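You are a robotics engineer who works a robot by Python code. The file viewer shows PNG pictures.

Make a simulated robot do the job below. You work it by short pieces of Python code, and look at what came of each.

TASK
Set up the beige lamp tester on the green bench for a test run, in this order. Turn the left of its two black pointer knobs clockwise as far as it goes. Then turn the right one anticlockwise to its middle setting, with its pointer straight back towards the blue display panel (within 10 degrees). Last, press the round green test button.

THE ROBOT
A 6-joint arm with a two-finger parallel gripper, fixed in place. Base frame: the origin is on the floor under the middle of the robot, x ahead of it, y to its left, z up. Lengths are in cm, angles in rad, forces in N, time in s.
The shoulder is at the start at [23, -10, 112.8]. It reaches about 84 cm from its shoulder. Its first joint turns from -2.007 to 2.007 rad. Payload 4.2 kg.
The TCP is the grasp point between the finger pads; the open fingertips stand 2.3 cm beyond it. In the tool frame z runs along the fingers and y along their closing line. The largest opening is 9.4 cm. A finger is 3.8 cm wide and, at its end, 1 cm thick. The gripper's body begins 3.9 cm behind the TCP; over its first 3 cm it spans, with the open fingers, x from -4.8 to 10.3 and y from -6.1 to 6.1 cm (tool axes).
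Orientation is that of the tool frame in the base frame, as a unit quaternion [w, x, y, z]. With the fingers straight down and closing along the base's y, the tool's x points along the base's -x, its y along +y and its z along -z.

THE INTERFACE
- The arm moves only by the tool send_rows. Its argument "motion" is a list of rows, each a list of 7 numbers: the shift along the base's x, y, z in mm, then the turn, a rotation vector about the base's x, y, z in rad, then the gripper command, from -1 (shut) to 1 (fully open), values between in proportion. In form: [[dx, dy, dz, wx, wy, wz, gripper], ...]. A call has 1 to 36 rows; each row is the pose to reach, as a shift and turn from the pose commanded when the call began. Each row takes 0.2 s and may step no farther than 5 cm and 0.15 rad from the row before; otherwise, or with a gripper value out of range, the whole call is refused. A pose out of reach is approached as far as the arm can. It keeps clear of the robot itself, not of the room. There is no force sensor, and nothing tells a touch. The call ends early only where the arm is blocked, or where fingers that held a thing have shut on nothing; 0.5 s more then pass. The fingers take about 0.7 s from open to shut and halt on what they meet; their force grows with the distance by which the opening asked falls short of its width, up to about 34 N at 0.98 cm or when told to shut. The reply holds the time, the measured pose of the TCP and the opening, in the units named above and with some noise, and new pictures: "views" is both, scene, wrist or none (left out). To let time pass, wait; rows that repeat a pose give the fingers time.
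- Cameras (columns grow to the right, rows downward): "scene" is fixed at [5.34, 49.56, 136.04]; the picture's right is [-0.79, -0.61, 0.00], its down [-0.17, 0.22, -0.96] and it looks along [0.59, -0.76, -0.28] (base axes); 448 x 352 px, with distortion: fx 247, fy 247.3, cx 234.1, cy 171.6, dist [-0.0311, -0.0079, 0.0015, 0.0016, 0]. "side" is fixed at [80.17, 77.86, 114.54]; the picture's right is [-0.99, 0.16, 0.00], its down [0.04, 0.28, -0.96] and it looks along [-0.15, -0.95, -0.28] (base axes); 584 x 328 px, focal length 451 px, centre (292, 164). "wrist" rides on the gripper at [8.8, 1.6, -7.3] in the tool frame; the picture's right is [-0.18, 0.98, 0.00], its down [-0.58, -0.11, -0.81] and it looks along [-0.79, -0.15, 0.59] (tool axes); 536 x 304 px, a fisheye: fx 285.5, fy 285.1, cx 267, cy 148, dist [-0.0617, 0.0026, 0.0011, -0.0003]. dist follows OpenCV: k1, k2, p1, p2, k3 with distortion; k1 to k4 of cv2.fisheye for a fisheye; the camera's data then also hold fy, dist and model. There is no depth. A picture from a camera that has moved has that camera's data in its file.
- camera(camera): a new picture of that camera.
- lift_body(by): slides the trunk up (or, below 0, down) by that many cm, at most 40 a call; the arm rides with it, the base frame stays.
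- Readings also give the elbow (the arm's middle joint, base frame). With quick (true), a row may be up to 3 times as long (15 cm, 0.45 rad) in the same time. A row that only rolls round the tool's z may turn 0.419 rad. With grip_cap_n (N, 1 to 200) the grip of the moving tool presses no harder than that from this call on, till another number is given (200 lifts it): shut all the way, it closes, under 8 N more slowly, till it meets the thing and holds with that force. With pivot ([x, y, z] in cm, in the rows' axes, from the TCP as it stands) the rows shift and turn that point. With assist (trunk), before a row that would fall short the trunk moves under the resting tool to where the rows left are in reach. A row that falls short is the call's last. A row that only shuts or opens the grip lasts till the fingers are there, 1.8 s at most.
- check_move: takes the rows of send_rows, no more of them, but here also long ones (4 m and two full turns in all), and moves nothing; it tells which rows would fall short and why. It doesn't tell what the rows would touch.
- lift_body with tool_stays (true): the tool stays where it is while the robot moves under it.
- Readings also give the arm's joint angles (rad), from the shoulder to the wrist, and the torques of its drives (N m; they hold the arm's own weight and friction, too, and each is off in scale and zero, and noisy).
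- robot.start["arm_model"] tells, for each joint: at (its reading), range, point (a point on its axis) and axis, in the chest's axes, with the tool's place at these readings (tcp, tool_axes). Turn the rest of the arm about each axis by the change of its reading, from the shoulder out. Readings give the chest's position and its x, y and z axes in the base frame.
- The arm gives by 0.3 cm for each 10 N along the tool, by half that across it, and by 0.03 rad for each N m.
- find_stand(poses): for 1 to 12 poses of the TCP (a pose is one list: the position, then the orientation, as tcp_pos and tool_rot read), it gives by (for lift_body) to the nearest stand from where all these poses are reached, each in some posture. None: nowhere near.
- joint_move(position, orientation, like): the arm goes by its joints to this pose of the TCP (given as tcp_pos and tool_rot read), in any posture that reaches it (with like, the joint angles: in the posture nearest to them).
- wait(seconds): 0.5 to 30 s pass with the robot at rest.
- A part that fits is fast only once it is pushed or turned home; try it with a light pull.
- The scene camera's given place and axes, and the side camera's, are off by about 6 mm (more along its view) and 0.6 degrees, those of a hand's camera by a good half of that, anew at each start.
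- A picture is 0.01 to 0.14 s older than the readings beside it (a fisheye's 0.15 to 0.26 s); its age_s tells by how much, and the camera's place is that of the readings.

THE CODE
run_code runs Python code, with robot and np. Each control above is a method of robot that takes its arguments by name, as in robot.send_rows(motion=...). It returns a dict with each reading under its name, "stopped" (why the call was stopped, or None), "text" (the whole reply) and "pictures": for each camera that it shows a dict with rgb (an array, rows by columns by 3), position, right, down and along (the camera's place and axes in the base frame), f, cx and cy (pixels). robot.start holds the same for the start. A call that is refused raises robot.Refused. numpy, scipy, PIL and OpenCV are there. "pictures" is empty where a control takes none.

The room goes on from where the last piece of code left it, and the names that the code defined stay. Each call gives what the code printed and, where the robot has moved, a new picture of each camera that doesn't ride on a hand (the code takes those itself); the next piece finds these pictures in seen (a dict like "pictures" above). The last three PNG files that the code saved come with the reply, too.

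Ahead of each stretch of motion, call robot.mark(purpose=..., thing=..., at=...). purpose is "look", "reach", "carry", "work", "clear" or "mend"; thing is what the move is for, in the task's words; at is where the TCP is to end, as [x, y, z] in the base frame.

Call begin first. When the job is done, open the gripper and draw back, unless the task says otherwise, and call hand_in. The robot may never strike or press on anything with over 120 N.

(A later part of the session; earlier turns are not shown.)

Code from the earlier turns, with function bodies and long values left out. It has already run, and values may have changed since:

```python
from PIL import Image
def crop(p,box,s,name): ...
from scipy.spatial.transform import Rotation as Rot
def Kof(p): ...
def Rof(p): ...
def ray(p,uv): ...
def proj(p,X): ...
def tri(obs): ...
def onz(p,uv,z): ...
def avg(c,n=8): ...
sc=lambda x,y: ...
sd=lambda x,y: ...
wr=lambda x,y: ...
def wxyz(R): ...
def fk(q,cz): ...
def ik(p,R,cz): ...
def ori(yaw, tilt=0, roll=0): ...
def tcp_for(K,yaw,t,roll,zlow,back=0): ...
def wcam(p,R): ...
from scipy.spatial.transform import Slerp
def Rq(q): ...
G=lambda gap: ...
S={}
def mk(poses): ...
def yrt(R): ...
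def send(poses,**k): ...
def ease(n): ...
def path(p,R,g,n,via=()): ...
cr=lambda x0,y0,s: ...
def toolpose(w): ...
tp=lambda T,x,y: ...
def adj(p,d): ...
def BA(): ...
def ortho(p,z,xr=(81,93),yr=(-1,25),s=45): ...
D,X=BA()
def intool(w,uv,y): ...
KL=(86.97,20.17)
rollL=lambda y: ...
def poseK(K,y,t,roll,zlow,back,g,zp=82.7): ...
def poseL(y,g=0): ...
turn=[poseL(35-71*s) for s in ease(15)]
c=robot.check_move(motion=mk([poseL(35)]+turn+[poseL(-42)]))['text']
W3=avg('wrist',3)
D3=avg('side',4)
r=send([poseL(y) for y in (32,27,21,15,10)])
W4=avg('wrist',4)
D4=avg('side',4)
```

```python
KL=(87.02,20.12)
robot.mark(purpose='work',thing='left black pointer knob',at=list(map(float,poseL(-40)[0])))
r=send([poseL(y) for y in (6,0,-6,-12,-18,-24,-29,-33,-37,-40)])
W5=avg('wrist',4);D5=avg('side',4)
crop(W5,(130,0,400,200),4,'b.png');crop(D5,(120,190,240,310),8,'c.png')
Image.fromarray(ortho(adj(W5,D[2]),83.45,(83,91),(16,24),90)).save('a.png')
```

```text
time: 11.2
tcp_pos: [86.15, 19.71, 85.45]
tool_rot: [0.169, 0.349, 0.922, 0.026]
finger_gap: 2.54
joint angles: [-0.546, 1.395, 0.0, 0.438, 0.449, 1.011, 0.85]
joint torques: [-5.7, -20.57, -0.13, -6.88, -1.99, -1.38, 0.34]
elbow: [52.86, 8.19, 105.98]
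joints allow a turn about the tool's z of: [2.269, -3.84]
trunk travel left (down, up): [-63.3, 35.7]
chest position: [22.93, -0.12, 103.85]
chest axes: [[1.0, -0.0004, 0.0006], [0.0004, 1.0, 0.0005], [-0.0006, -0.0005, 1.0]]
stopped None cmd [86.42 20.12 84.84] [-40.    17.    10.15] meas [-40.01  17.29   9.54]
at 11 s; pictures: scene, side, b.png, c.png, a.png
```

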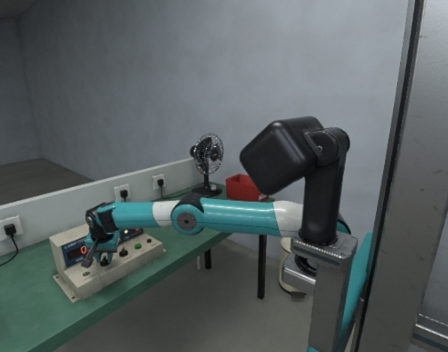

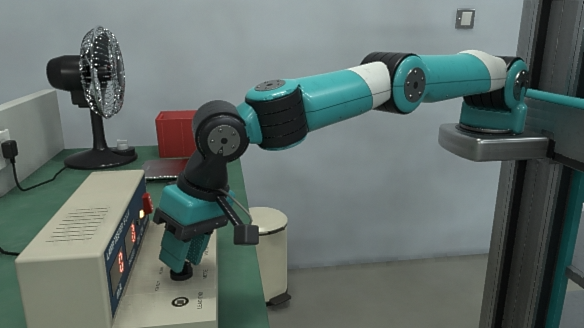

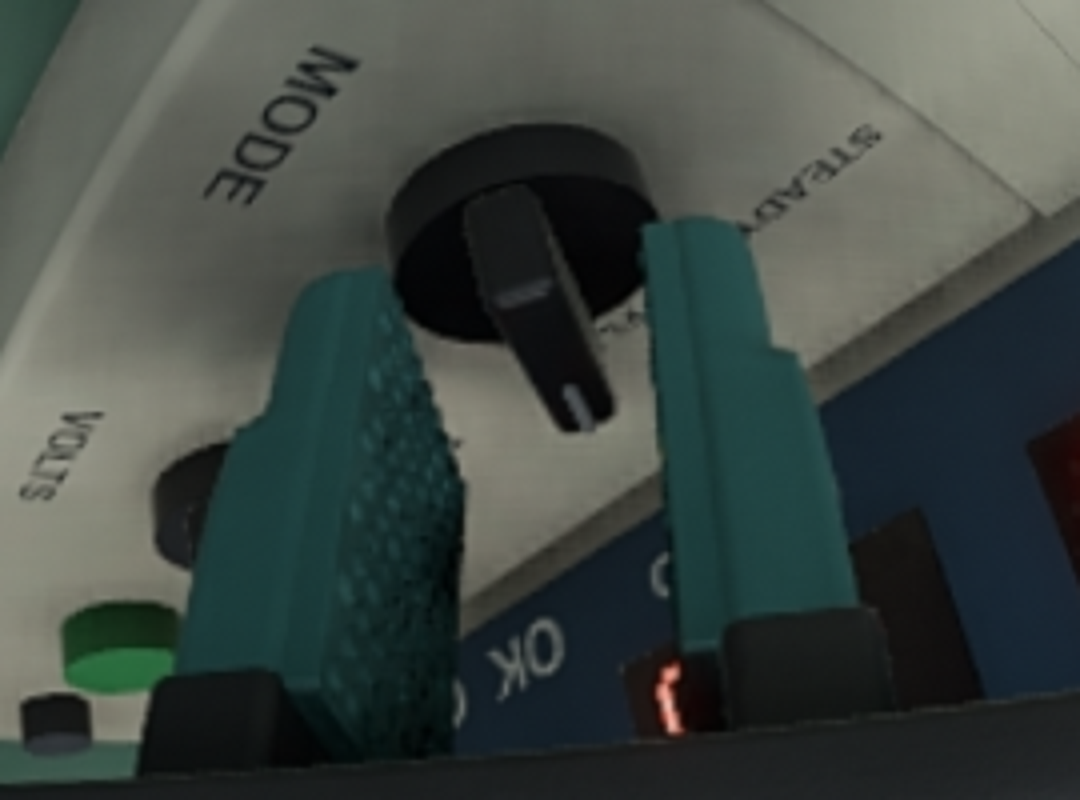

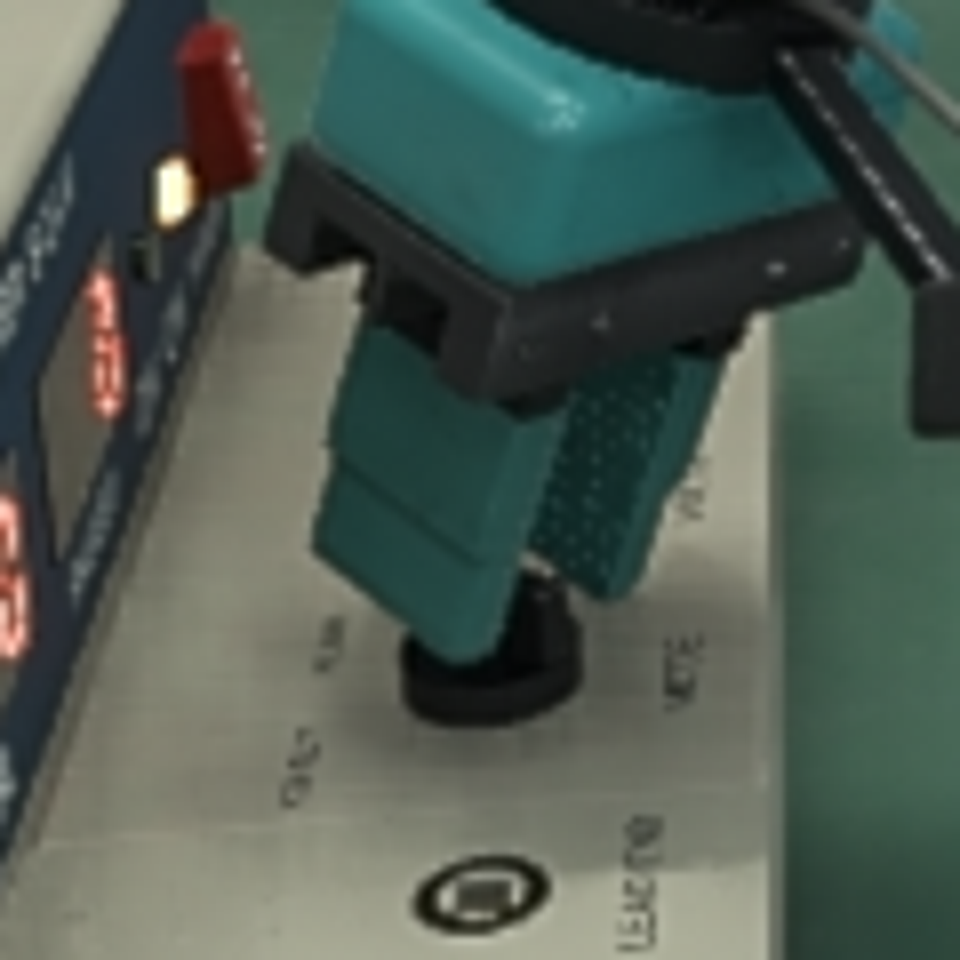

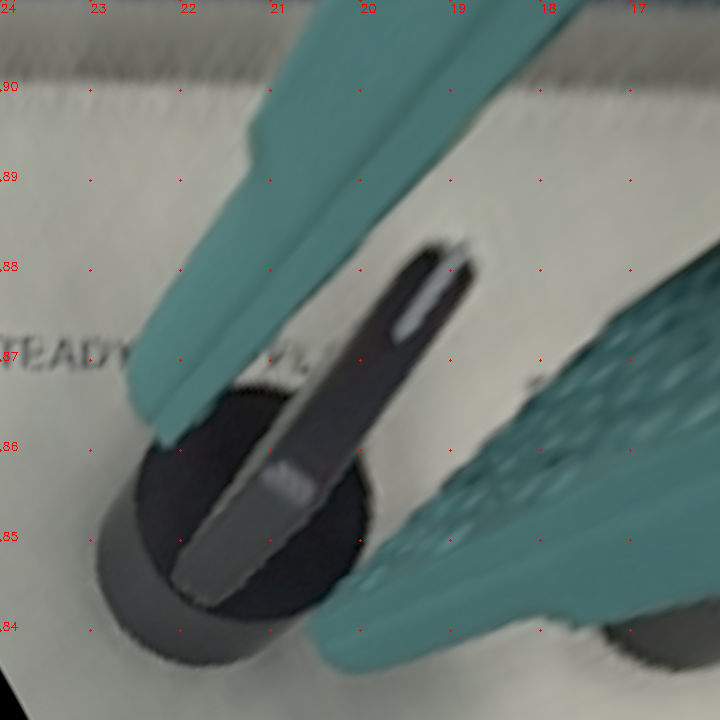

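```python
KR=(87.08,13.18)
def poseR(y,g=0): return poseK(KR,y,22,0,81.75,1.25,g)
print([ik(*poseR(y)[:2],103.8) for y in (-35,0)])
p,R,_=poseR(-35)
a=S['p'].copy();Ra=S['R'];sl=Slerp([0,1],Rot.concatenate([Ra,R]))
ps=[(a,Ra,4.4)]
for s,h in [(0,.8),(.03,2.0),(.15,3.0),(.38,3.4),(.65,3.4),(.88,3.0),(.99,2.0),(1,.9),(1,.25),(1,0)]:
    ps.append((a*(1-s)+p*s+[-.2*h,0,h],sl(s),4.4))
c=robot.check_move(motion=mk(ps))['text'];print(c)
for q,Rr,g in ps:
    cs=q+Rr.apply([[x,y,2.3] for x in(1.9,-1.9) for y in(-3.2,3.2)]);print(q.round(1),cs[:,2].min().round(2),ik(q,Rr,103.8))
if 'every row' in c:
    robot.mark(purpose='clear',thing='left black pointer knob',at=list(map(float,a)))
    r=send(ps[:1])
    if r['finger_gap']>4:
        W6=avg('wrist',4)
        robot.mark(purpose='reach',thing='right black pointer knob',at=list(map(float,p)))
        r=send(ps[1:])
        W7=avg('wrist',4);D7=avg('side',4)
        crop(W7,(130,0,500,200),3,'b.png');crop(D7,(120,190,240,310),8,'c.png')
        Image.fromarray(np.hstack([ortho(adj(W6,D[2]),83.42,(83,91),(16,24),75),ortho(adj(W7,D[2]),83.42,(83,91),(9,17),75)])).save('a.png')
```

```text
[(array([-0.51,  1.38,  0.51,  0.65,  0.98,  0.53]), np.float64(0.0)), (array([-0.41,  1.16,  0.97,  0.19,  0.64,  0.27]), np.float64(0.0))]
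every row is in reach
[86.4 20.1 84.8] 81.57 (array([-0.54,  1.4 ,  0.43,  0.42,  1.  ,  0.88]), np.float64(0.0))
[86.3 20.1 85.6] 82.37 (array([-0.54,  1.37,  0.48,  0.41,  0.99,  0.89]), np.float64(0.0))
[86.  19.9 86.8] 83.57 (array([-0.54,  1.33,  0.54,  0.42,  0.98,  0.88]), np.float64(0.0))
[85.9 19.1 87.8] 84.58 (array([-0.54,  1.29,  0.58,  0.44,  0.98,  0.85]), np.float64(0.0))
[85.9 17.6 88.1] 85.02 (array([-0.53,  1.27,  0.61,  0.49,  0.98,  0.77]), np.float64(0.0))
[86.  15.7 88.1] 85.07 (array([-0.52,  1.27,  0.62,  0.55,  0.97,  0.67]), np.float64(0.0))
[86.1 14.2 87.6] 84.72 (array([-0.51,  1.28,  0.62,  0.61,  0.97,  0.59]), np.float64(0.0))
[86.4 13.4 86.6] 83.75 (array([-0.51,  1.31,  0.6 ,  0.63,  0.96,  0.55]), np.float64(0.0))
[86.6 13.4 85.5] 82.65 (array([-0.51,  1.35,  0.55,  0.64,  0.97,  0.54]), np.float64(0.0))
[86.7 13.4 84.8] 82.0 (array([-0.51,  1.37,  0.52,  0.64,  0.97,  0.53]), np.float64(0.0))
[86.8 13.4 84.6] 81.75 (array([-0.51,  1.38,  0.51,  0.65,  0.98,  0.53]), np.float64(0.0))
time: 12.1
tcp_pos: [86.34, 20.15, 84.7]
tool_rot: [0.168, 0.35, 0.921, 0.031]
finger_gap: 4.45
joint angles: [-0.545, 1.414, 0.0, 0.417, 0.429, 1.009, 0.871]
joint torques: [0.16, -27.16, -0.16, -7.5, 0.14, -0.41, 0.05]
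elbow: [52.98, 8.34, 106.03]
joints allow a turn about the tool's z of: [2.269, -3.84]
trunk travel left (down, up): [-63.3, 35.7]
chest position: [23.01, -0.03, 103.81]
chest axes: [[1.0, 0.0003, 0.0], [-0.0003, 1.0, 0.0], [0.0, 0.0, 1.0]]
stopped None cmd [86.42 20.12 84.84] [-40.    17.    10.15] meas [-40.11  16.99  10.06]
time: 14.8
tcp_pos: [86.76, 13.47, 84.58]
tool_rot: [0.181, 0.296, 0.936, -0.058]
finger_gap: 4.45
joint angles: [-0.513, 1.412, 0.0, 0.443, 0.686, 1.009, 0.49]
joint torques: [0.23, -26.98, -0.22, -7.19, 0.39, -0.42, 0.03]
elbow: [53.53, 7.27, 105.88]
joints allow a turn about the tool's z of: [2.618, -3.491]
trunk travel left (down, up): [-63.3, 35.7]
chest position: [23.02, -0.04, 103.81]
chest axes: [[1.0, 0.0, -0.0001], [0.0, 1.0, 0.0], [0.0001, 0.0, 1.0]]
stopped None cmd [86.79 13.38 84.59] [-35.  22.   0.] meas [-35.11  21.91  -0.08]
at 15 s; pictures: scene, side, b.png, c.png, a.png
```

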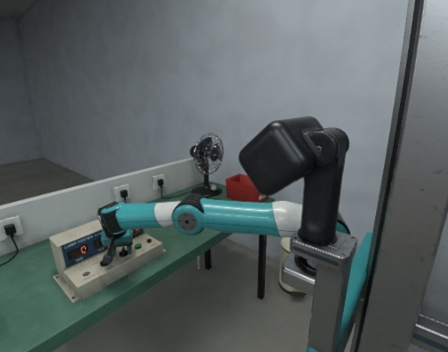

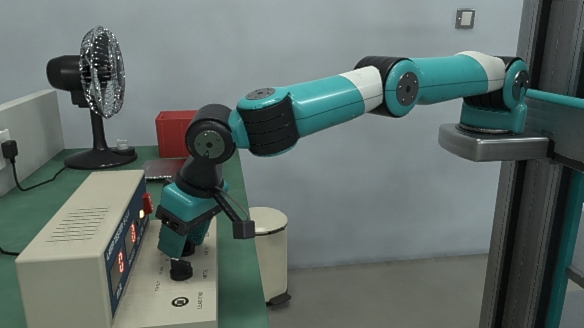

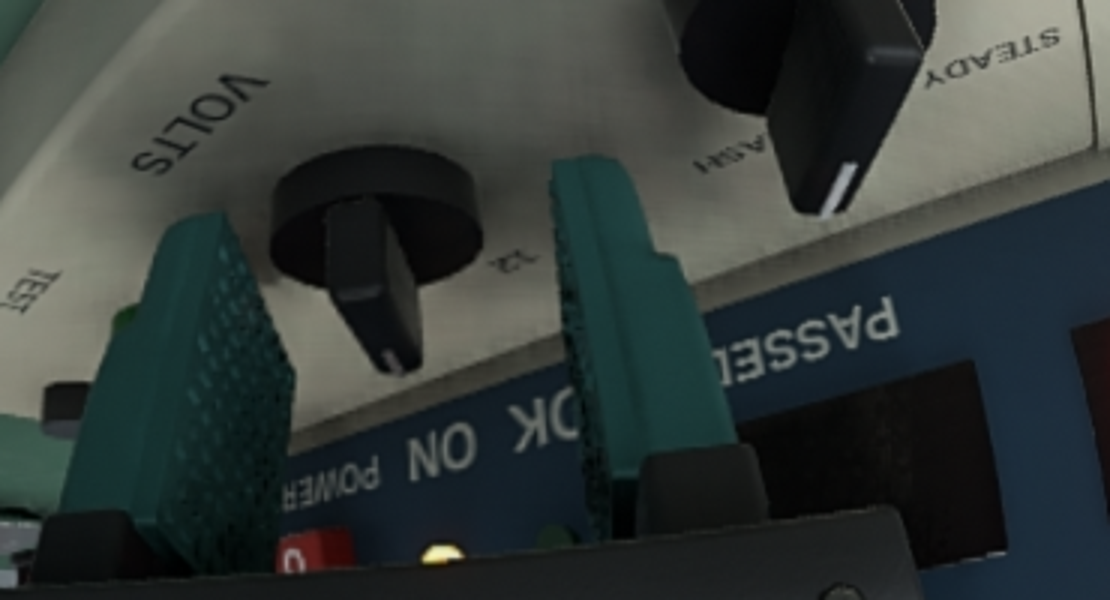

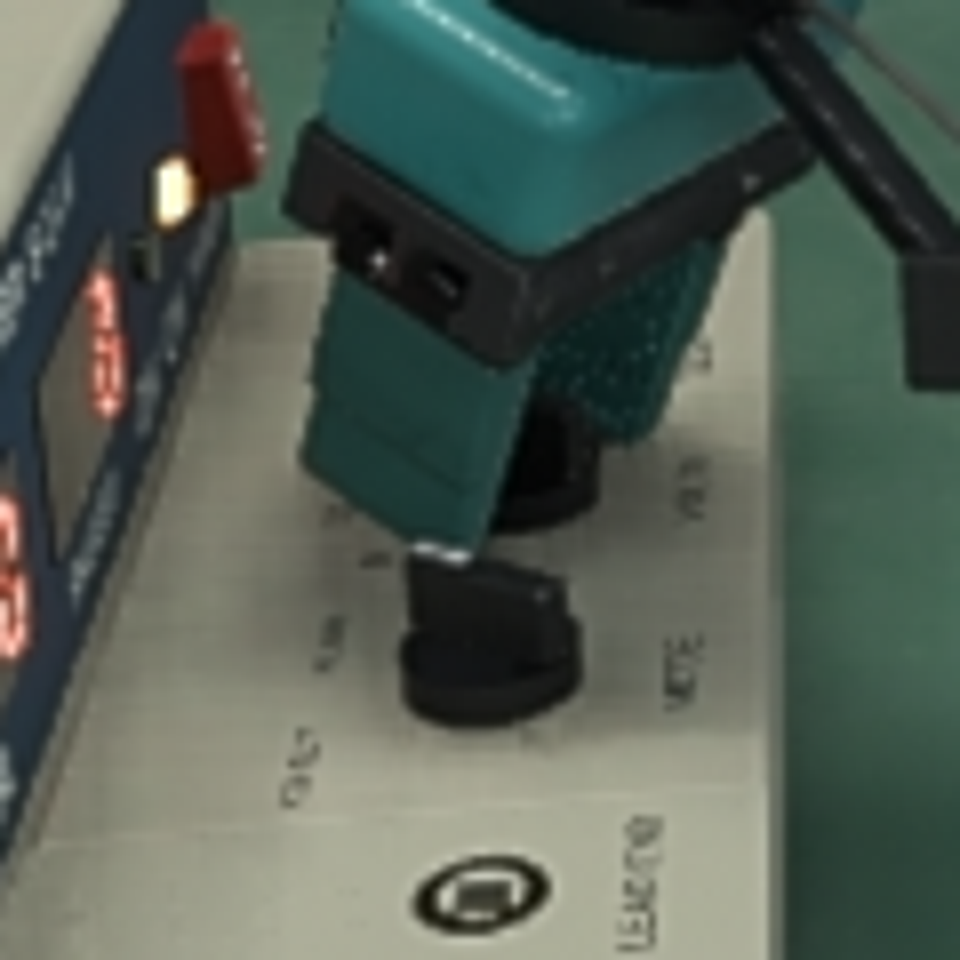

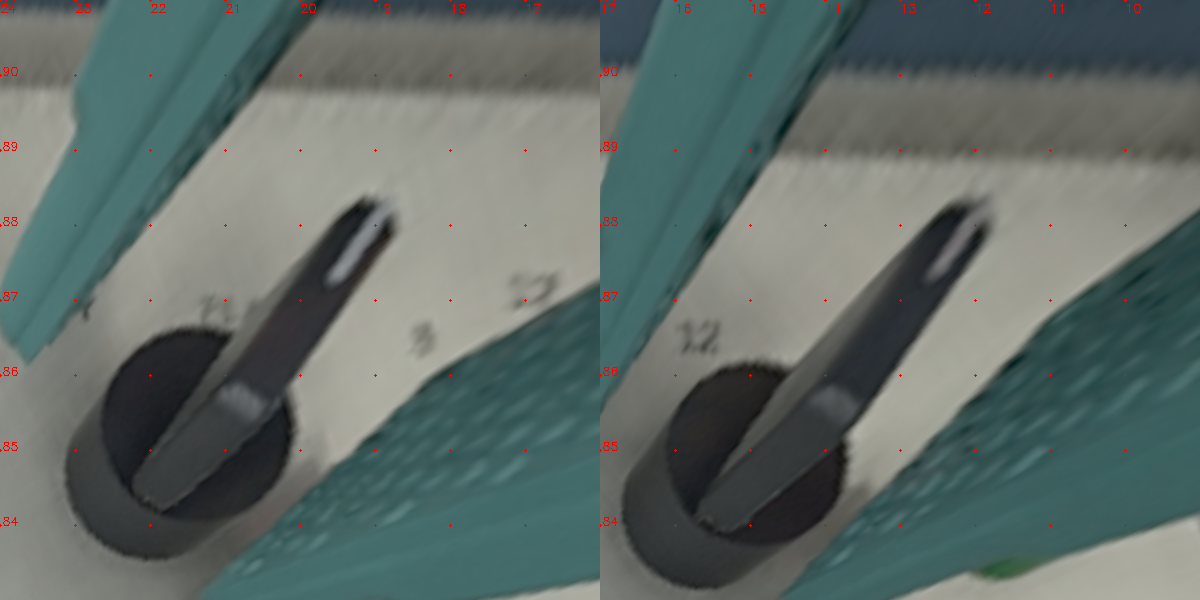

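```python
KR=(86.97,13.03)
robot.mark(purpose='reach',thing='right black pointer knob',at=list(map(float,poseR(-35)[0])))
r=send([poseR(-35,3.8),poseR(-35,0)],grip_cap_n=14)
if r['finger_gap']>3.1:
    r=robot.wait(seconds=.5);print(r['text'])
W8=avg('wrist',3);crop(W8,(130,0,500,200),3,'b.png')
if .4<r['finger_gap']<3.1:
    robot.mark(purpose='work',thing='right black pointer knob',at=list(map(float,poseR(.5)[0])))
    r=send([poseR(-35+35.5*s) for s in ease(9)])
    W9=avg('wrist',4);crop(W9,(130,0,500,200),3,'c.png')
    Image.fromarray(ortho(adj(W9,D[2]),83.45,(83,91),(9,23),75)).save('a.png')
```

```text
time: 16.2
tcp_pos: [86.55, 13.26, 84.48]
tool_rot: [0.182, 0.296, 0.936, -0.059]
finger_gap: 3.17
joint angles: [-0.504, 1.346, 0.0, 0.583, 0.614, 0.944, 0.565]
joint torques: [-1.19, -26.63, 0.07, -8.05, -0.4, -0.87, 0.03]
elbow: [53.63, 6.99, 107.84]
joints allow a turn about the tool's z of: [2.618, -3.491]
trunk travel left (down, up): [-63.3, 35.7]
chest position: [22.97, 0.03, 103.69]
chest axes: [[1.0, -0.0002, 0.0001], [0.0002, 1.0, 0.0002], [-0.0001, -0.0002, 1.0]]
stopped None cmd [86.68 13.23 84.59] [-35.  22.   0.] meas [-35.13  22.06  -0.15]
time: 16.7
tcp_pos: [86.55, 13.26, 84.48]
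tool_rot: [0.181, 0.297, 0.936, -0.059]
finger_gap: 3.17
joint angles: [-0.504, 1.351, 0.0, 0.574, 0.62, 0.949, 0.564]
joint torques: [-1.77, -26.27, -0.04, -8.51, -0.44, -0.79, 0.0]
elbow: [53.78, 6.82, 108.05]
trunk travel left (down, up): [-63.3, 35.7]
chest position: [22.97, 0.03, 103.69]
chest axes: [[1.0, 0.0, 0.0001], [0.0, 1.0, 0.0002], [-0.0001, -0.0002, 1.0]]
at 17 s; pictures: scene, side, b.png
```

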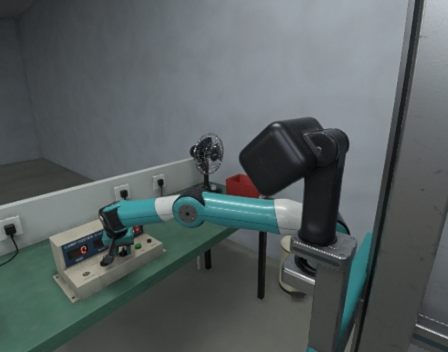

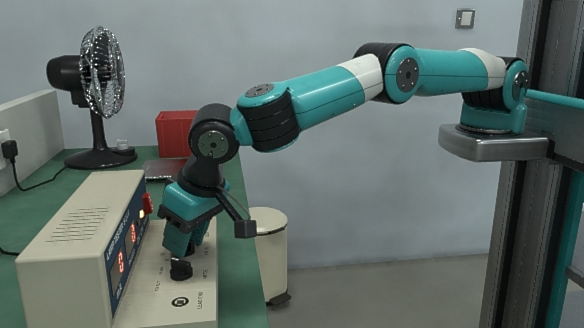

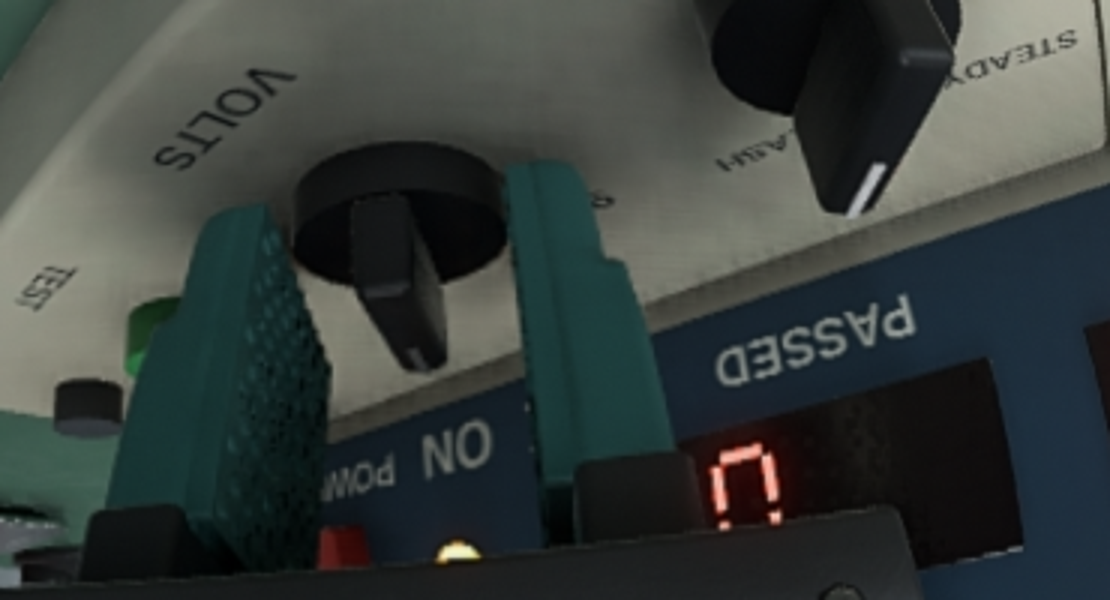

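```python
KR=(86.93,13.03)
robot.mark(purpose='work',thing='right black pointer knob',at=list(map(float,poseR(.5)[0])))
r=send([poseR(-35+35.5*s) for s in ease(9)])
W9=avg('wrist',4);crop(W9,(0,0,536,200),2,'c.png')
Image.fromarray(np.vstack([ortho(adj(W9,D[2]),83.45,(83,91),(3,23),60),ortho(adj(W9,D[2]),82.0,(83,91),(0,20),60)])).save('a.png')
```

```text
time: 18.7
tcp_pos: [86.41, 13.01, 84.45]
tool_rot: [0.188, -0.004, 0.982, -0.001]
finger_gap: 3.17
joint angles: [-0.408, 1.15, 0.0, 0.991, 0.187, 0.641, 0.262]
joint torques: [-0.25, -25.95, -0.09, -7.6, -0.23, -0.87, 0.01]
elbow: [53.69, 3.15, 114.65]
joints allow a turn about the tool's z of: [2.618, -3.142]
trunk travel left (down, up): [-63.3, 35.7]
chest position: [22.98, 0.04, 103.69]
chest axes: [[1.0, 0.0, 0.0], [0.0, 1.0, 0.0001], [0.0, -0.0001, 1.0]]
stopped None cmd [86.58 13.03 84.59] [ 0.5 22.   0. ] meas [ 0.43 21.68 -0.2 ]
at 19 s; pictures: scene, side, c.png, a.png
```

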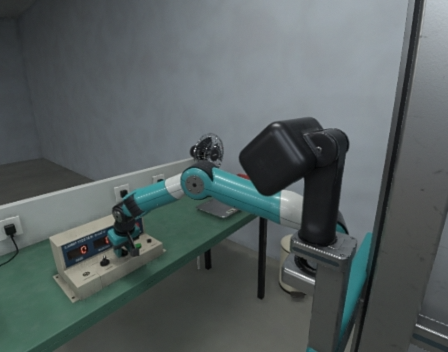

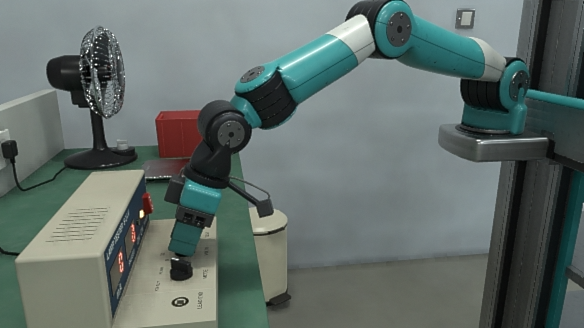

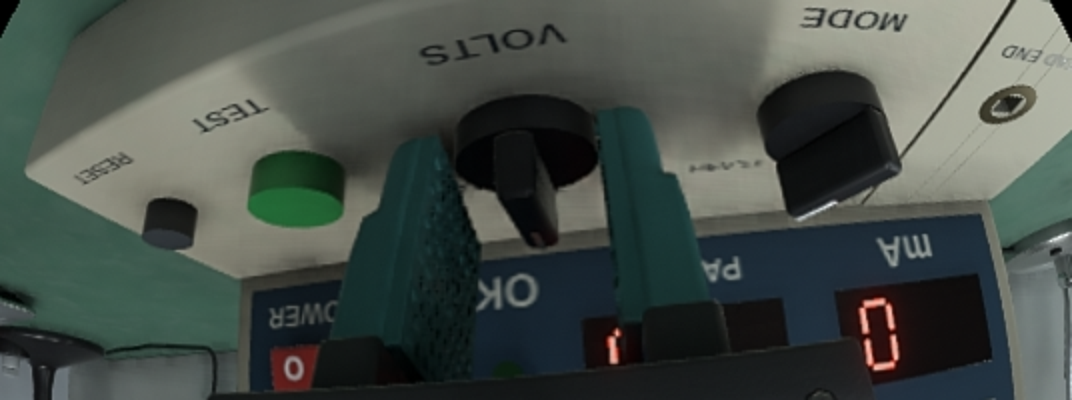

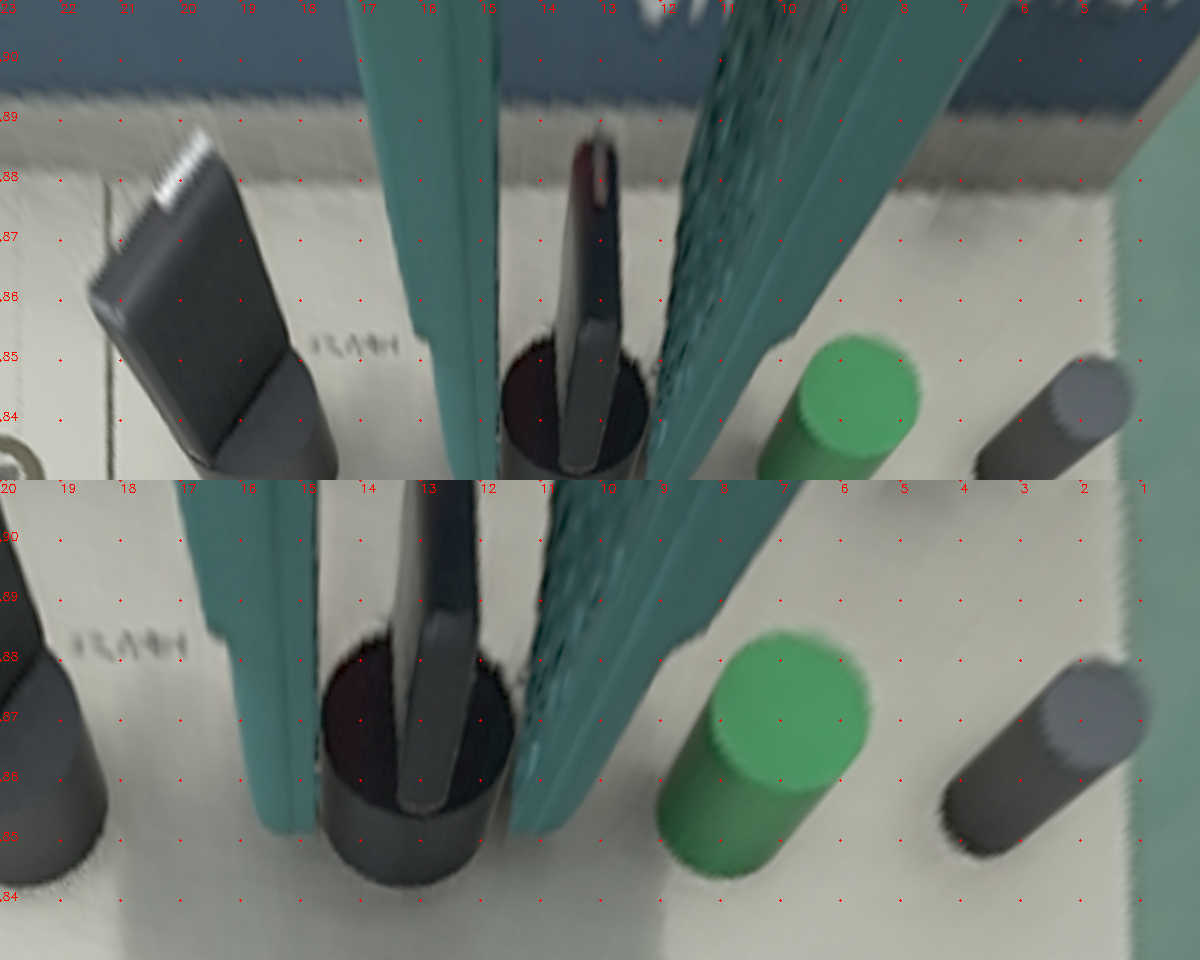

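```python
KG=(87.05,6.98)
def poseG(z,g=0): return (*tcp_for(KG,0.5,20,0,z,0.15),g)
a=S['p'].copy();Ra=S['R'];p,R,_=poseG(82.9);sl=Slerp([0,1],Rot.concatenate([Ra,R]))
robot.mark(purpose='clear',thing='right black pointer knob',at=list(map(float,a)))
r=send([(a,Ra,4.5)])
ps=[]
for s,z,g in [(0,85.4,4.5),(.02,86.7,4.5),(.15,87.6,4.5),(.4,87.9,3),(.7,87.8,1.5),(.92,87.2,0),(1,86.4,0),(1,p[2],0)]:
    q=a*(1-s)+p*s;q[2]=z;ps.append((q,sl(s),g))
c=robot.check_move(motion=mk(ps+[poseG(81.2)]))['text'];print(c)
if r['finger_gap']>4 and 'every row' in c:
    robot.mark(purpose='reach',thing='round green test button',at=list(map(float,p)))
    r=send(ps)
    W10=avg('wrist',4);D10=avg('side',4)
    crop(W10,(100,0,500,200),3,'b.png');crop(D10,(100,180,240,310),8,'c.png')
    Image.fromarray(np.vstack([ortho(adj(W10,D[2]),83.45,(83,91),(3,23),60),ortho(adj(W10,D[2]),82.0,(83,91),(0,20),60)])).save('a.png')
```

```text
time: 19.2
tcp_pos: [86.49, 13.12, 84.49]
tool_rot: [0.191, -0.005, 0.982, 0.001]
finger_gap: 4.49
joint angles: [-0.407, 1.15, 0.0, 0.997, 0.182, 0.63, 0.264]
joint torques: [0.69, -25.8, 0.15, -6.93, 0.18, -0.48, 0.07]
elbow: [53.6, 3.38, 114.51]
joints allow a turn about the tool's z of: [2.618, -3.142]
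trunk travel left (down, up): [-63.3, 35.7]
chest position: [22.99, 0.05, 103.69]
chest axes: [[1.0, 0.0001, -0.0001], [-0.0001, 1.0, 0.0], [0.0001, 0.0, 1.0]]
stopped None cmd [86.58 13.03 84.59] [ 0.5 22.   0. ] meas [ 0.58 22.01  0.  ]
every row is in reach
time: 21.3
tcp_pos: [87.92, 6.99, 85.65]
tool_rot: [0.172, -0.004, 0.985, 0.0]
finger_gap: 1.75
joint angles: [-0.297, 1.119, 0.0, 1.011, 0.124, 0.674, 0.194]
joint torques: [-1.0, -23.4, -0.08, -6.35, -0.01, -0.04, -0.02]
elbow: [54.69, -0.2, 115.85]
joints allow a turn about the tool's z of: [2.793, -3.142]
trunk travel left (down, up): [-63.3, 35.7]
chest position: [22.98, 0.04, 103.7]
chest axes: [[1.0, 0.0, 0.0], [0.0, 1.0, 0.0001], [0.0, -0.0001, 1.0]]
stopped None cmd [87.9   6.99 85.71] [ 0.5 20.   0. ] meas [ 0.45 19.81 -0.08]
at 21 s; pictures: scene, side, b.png, c.png, a.png
```

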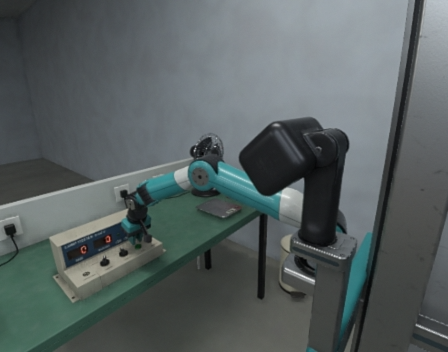

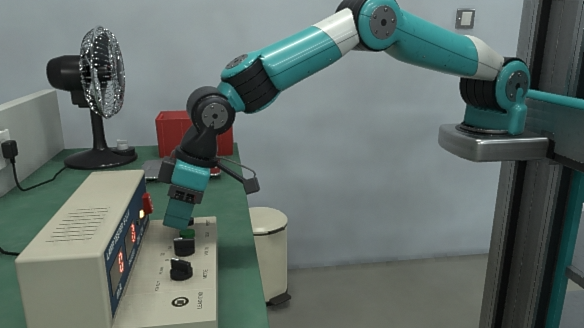

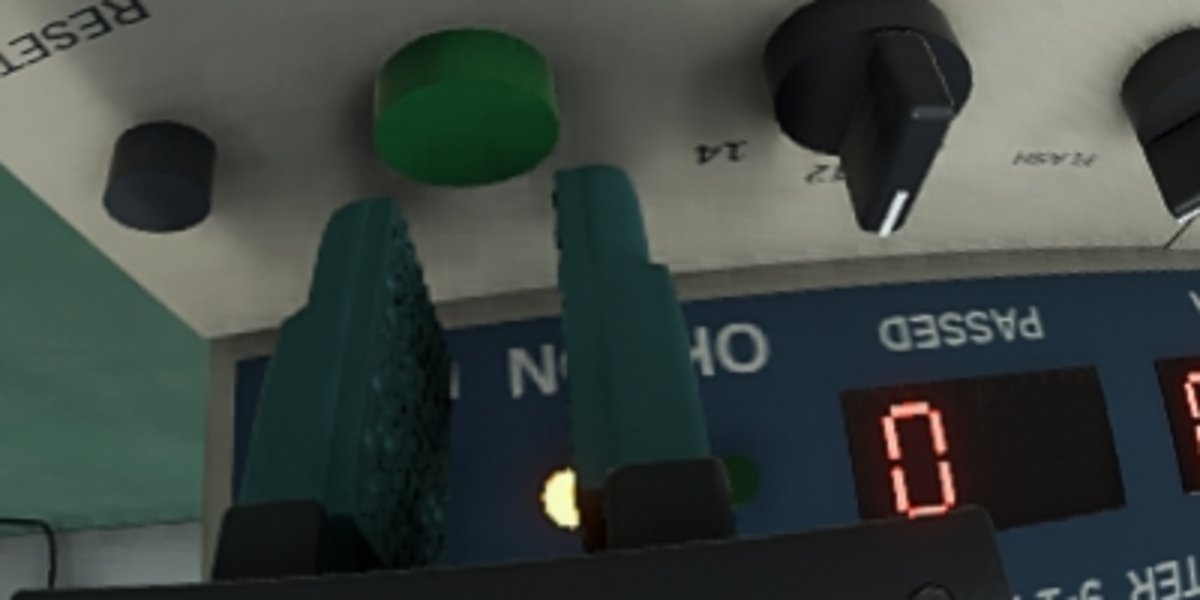

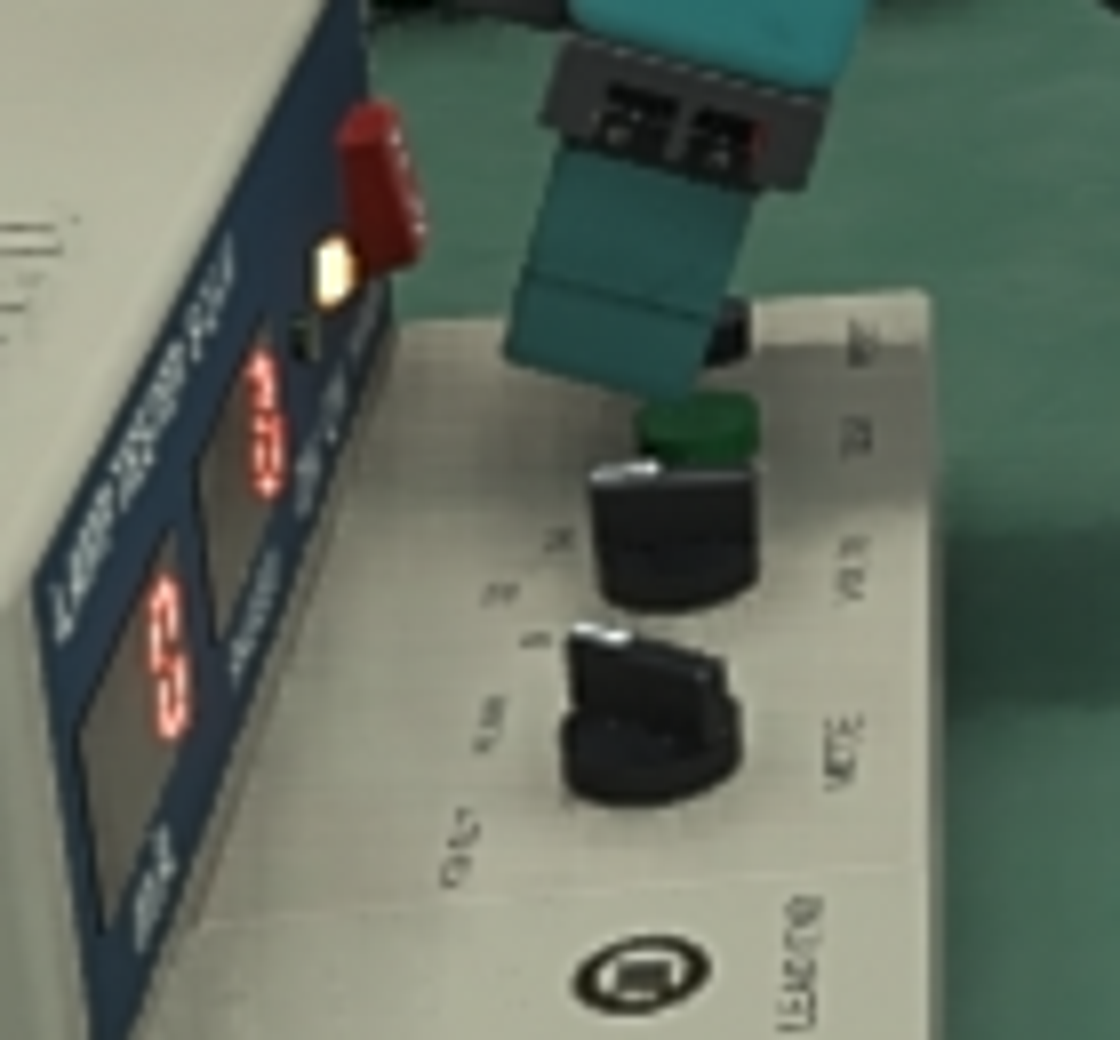

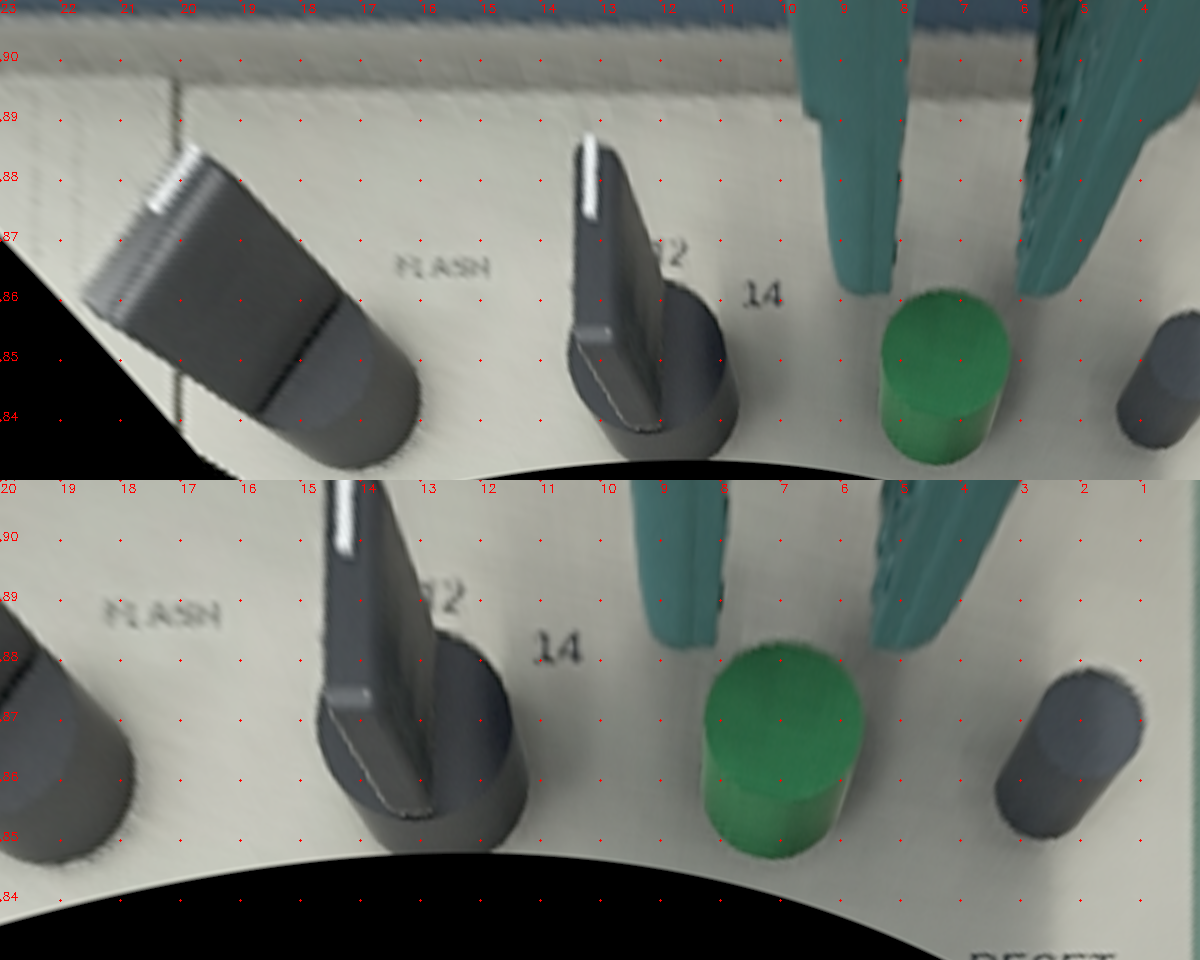

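```python
robot.mark(purpose='work',thing='round green test button',at=list(map(float,poseG(81.3)[0])))
Wc=avg('wrist',2);crop(Wc,(100,0,500,200),3,'a.png')
px=Wc['rgb'][85:95,268:276].mean((0,1));print(px)
if px[1]>1.4*px[0]:
    r=send([poseG(z) for z in (82.4,81.9,81.55,81.3)])
    W11=avg('wrist',3);D11=avg('side',3)
    crop(W11,(100,0,536,200),3,'b.png');crop(D11,(100,180,240,310),8,'c.png')
```

```text
[106.20625 108.       97.41875]
at 21 s; pictures: a.png
```

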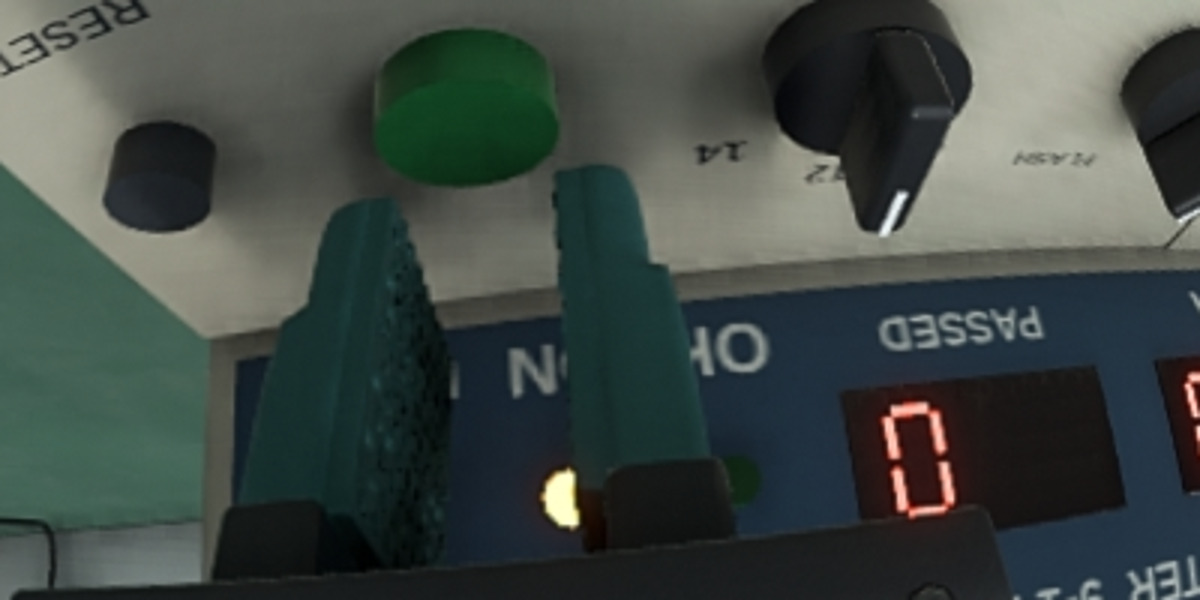

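```python
r=send([poseG(z) for z in (82.7,82.45,82.15,81.85,81.55,81.3)],grip_cap_n=200)
W11=avg('wrist',3);D11=avg('side',3)
crop(W11,(100,0,536,200),3,'b.png');crop(D11,(100,180,240,310),8,'c.png')
```

```text
time: 22.1
tcp_pos: [88.04, 7.07, 85.79]
tool_rot: [0.172, -0.005, 0.985, 0.0]
finger_gap: 0.0
joint angles: [-0.297, 1.115, 0.0, 1.009, 0.124, 0.679, 0.192]
joint torques: [-0.44, -23.28, -0.08, -6.41, 0.1, -0.21, -0.03]
elbow: [54.53, -0.29, 115.6]
joints allow a turn about the tool's z of: [2.793, -3.142]
trunk travel left (down, up): [-63.2, 35.8]
chest position: [22.98, 0.04, 103.68]
chest axes: [[1.0, 0.0, 0.0], [0.0, 1.0, 0.0001], [0.0, -0.0001, 1.0]]
stopped in row 2: the held thing left the tool; the commanded pose is now the measured one
stopped stopped in row 2: the held thing left the tool; the commanded pose is now the measured one cmd [87.9   6.99 84.11] [ 0.5 20.   0. ] meas [ 0.56 19.81 -0.1 ]
at 22 s; pictures: scene, side, b.png, c.png
```

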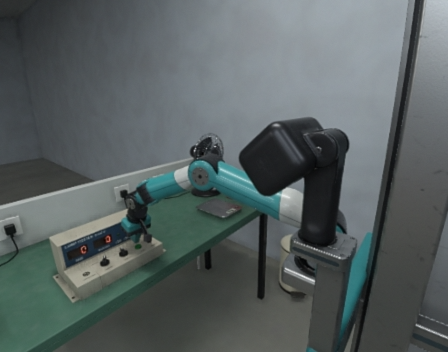

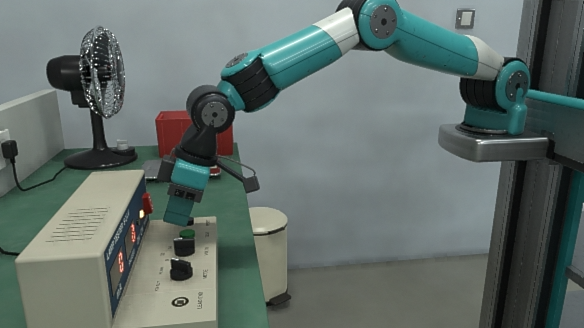

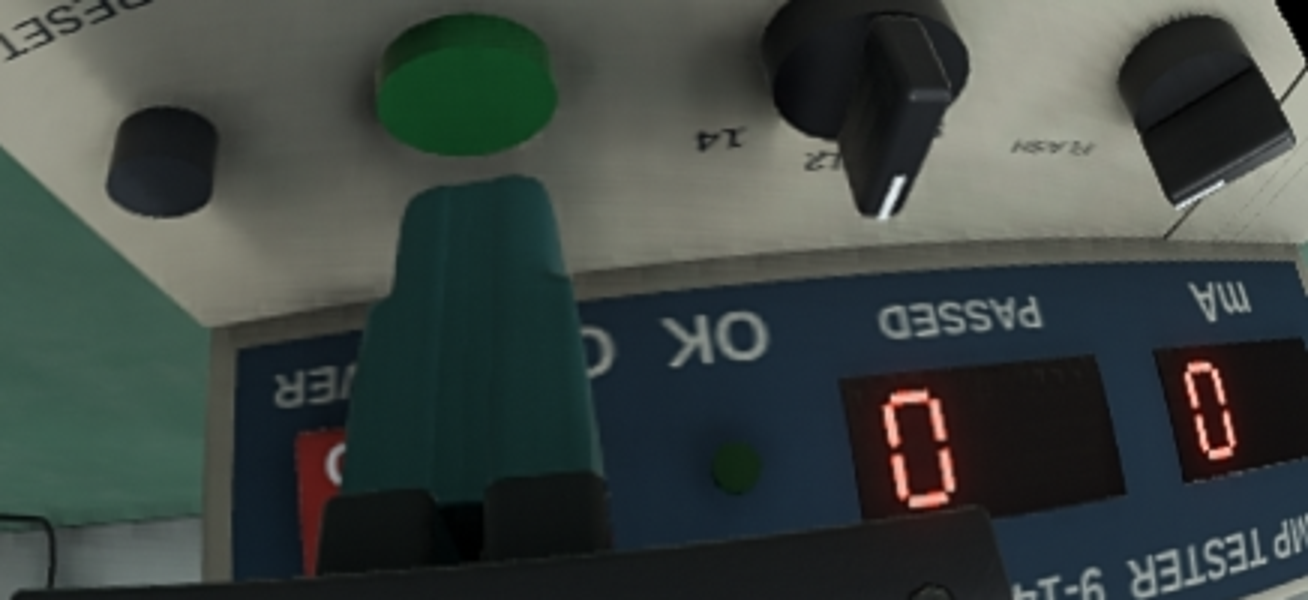

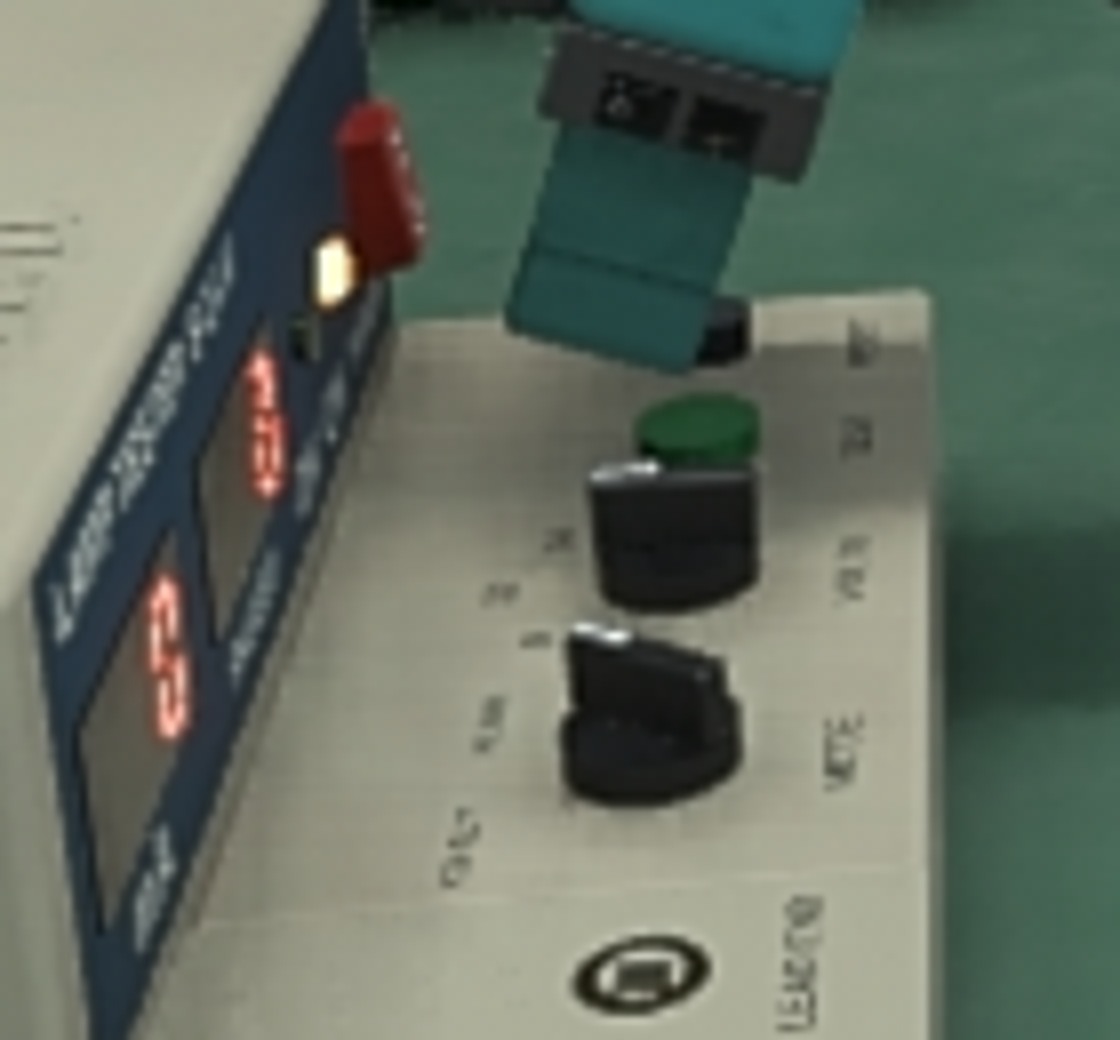

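```python
S.update(p=np.array(r['tcp_pos']),R=Rq(r['tool_rot']),g=0)
robot.mark(purpose='work',thing='round green test button',at=list(map(float,poseG(81.3)[0])))
r=send([poseG(z) for z in (82.5,82.0,81.6,81.3)])
W11=avg('wrist',3);D11=avg('side',3)
crop(W11,(100,0,536,200),3,'b.png');crop(D11,(100,180,240,310),8,'c.png')
```

```text
time: 23.1
tcp_pos: [87.88, 6.96, 85.85]
tool_rot: [0.179, -0.004, 0.984, 0.003]
finger_gap: 0.0
joint angles: [-0.295, 1.115, 0.0, 1.019, 0.122, 0.656, 0.195]
joint torques: [0.1, -5.78, -0.2, 1.72, -0.46, 0.72, 0.1]
elbow: [54.53, -0.29, 115.6]
joints allow a turn about the tool's z of: [2.793, -3.142]
trunk travel left (down, up): [-63.2, 35.8]
chest position: [22.92, -0.12, 103.74]
chest axes: [[1.0, -0.0001, 0.0011], [0.0001, 1.0, 0.0002], [-0.0011, -0.0002, 1.0]]
stopped None cmd [87.9   6.99 84.11] [ 0.5 20.   0. ] meas [ 0.51 20.62  0.26]
at 23 s; pictures: scene, side, b.png, c.png
```

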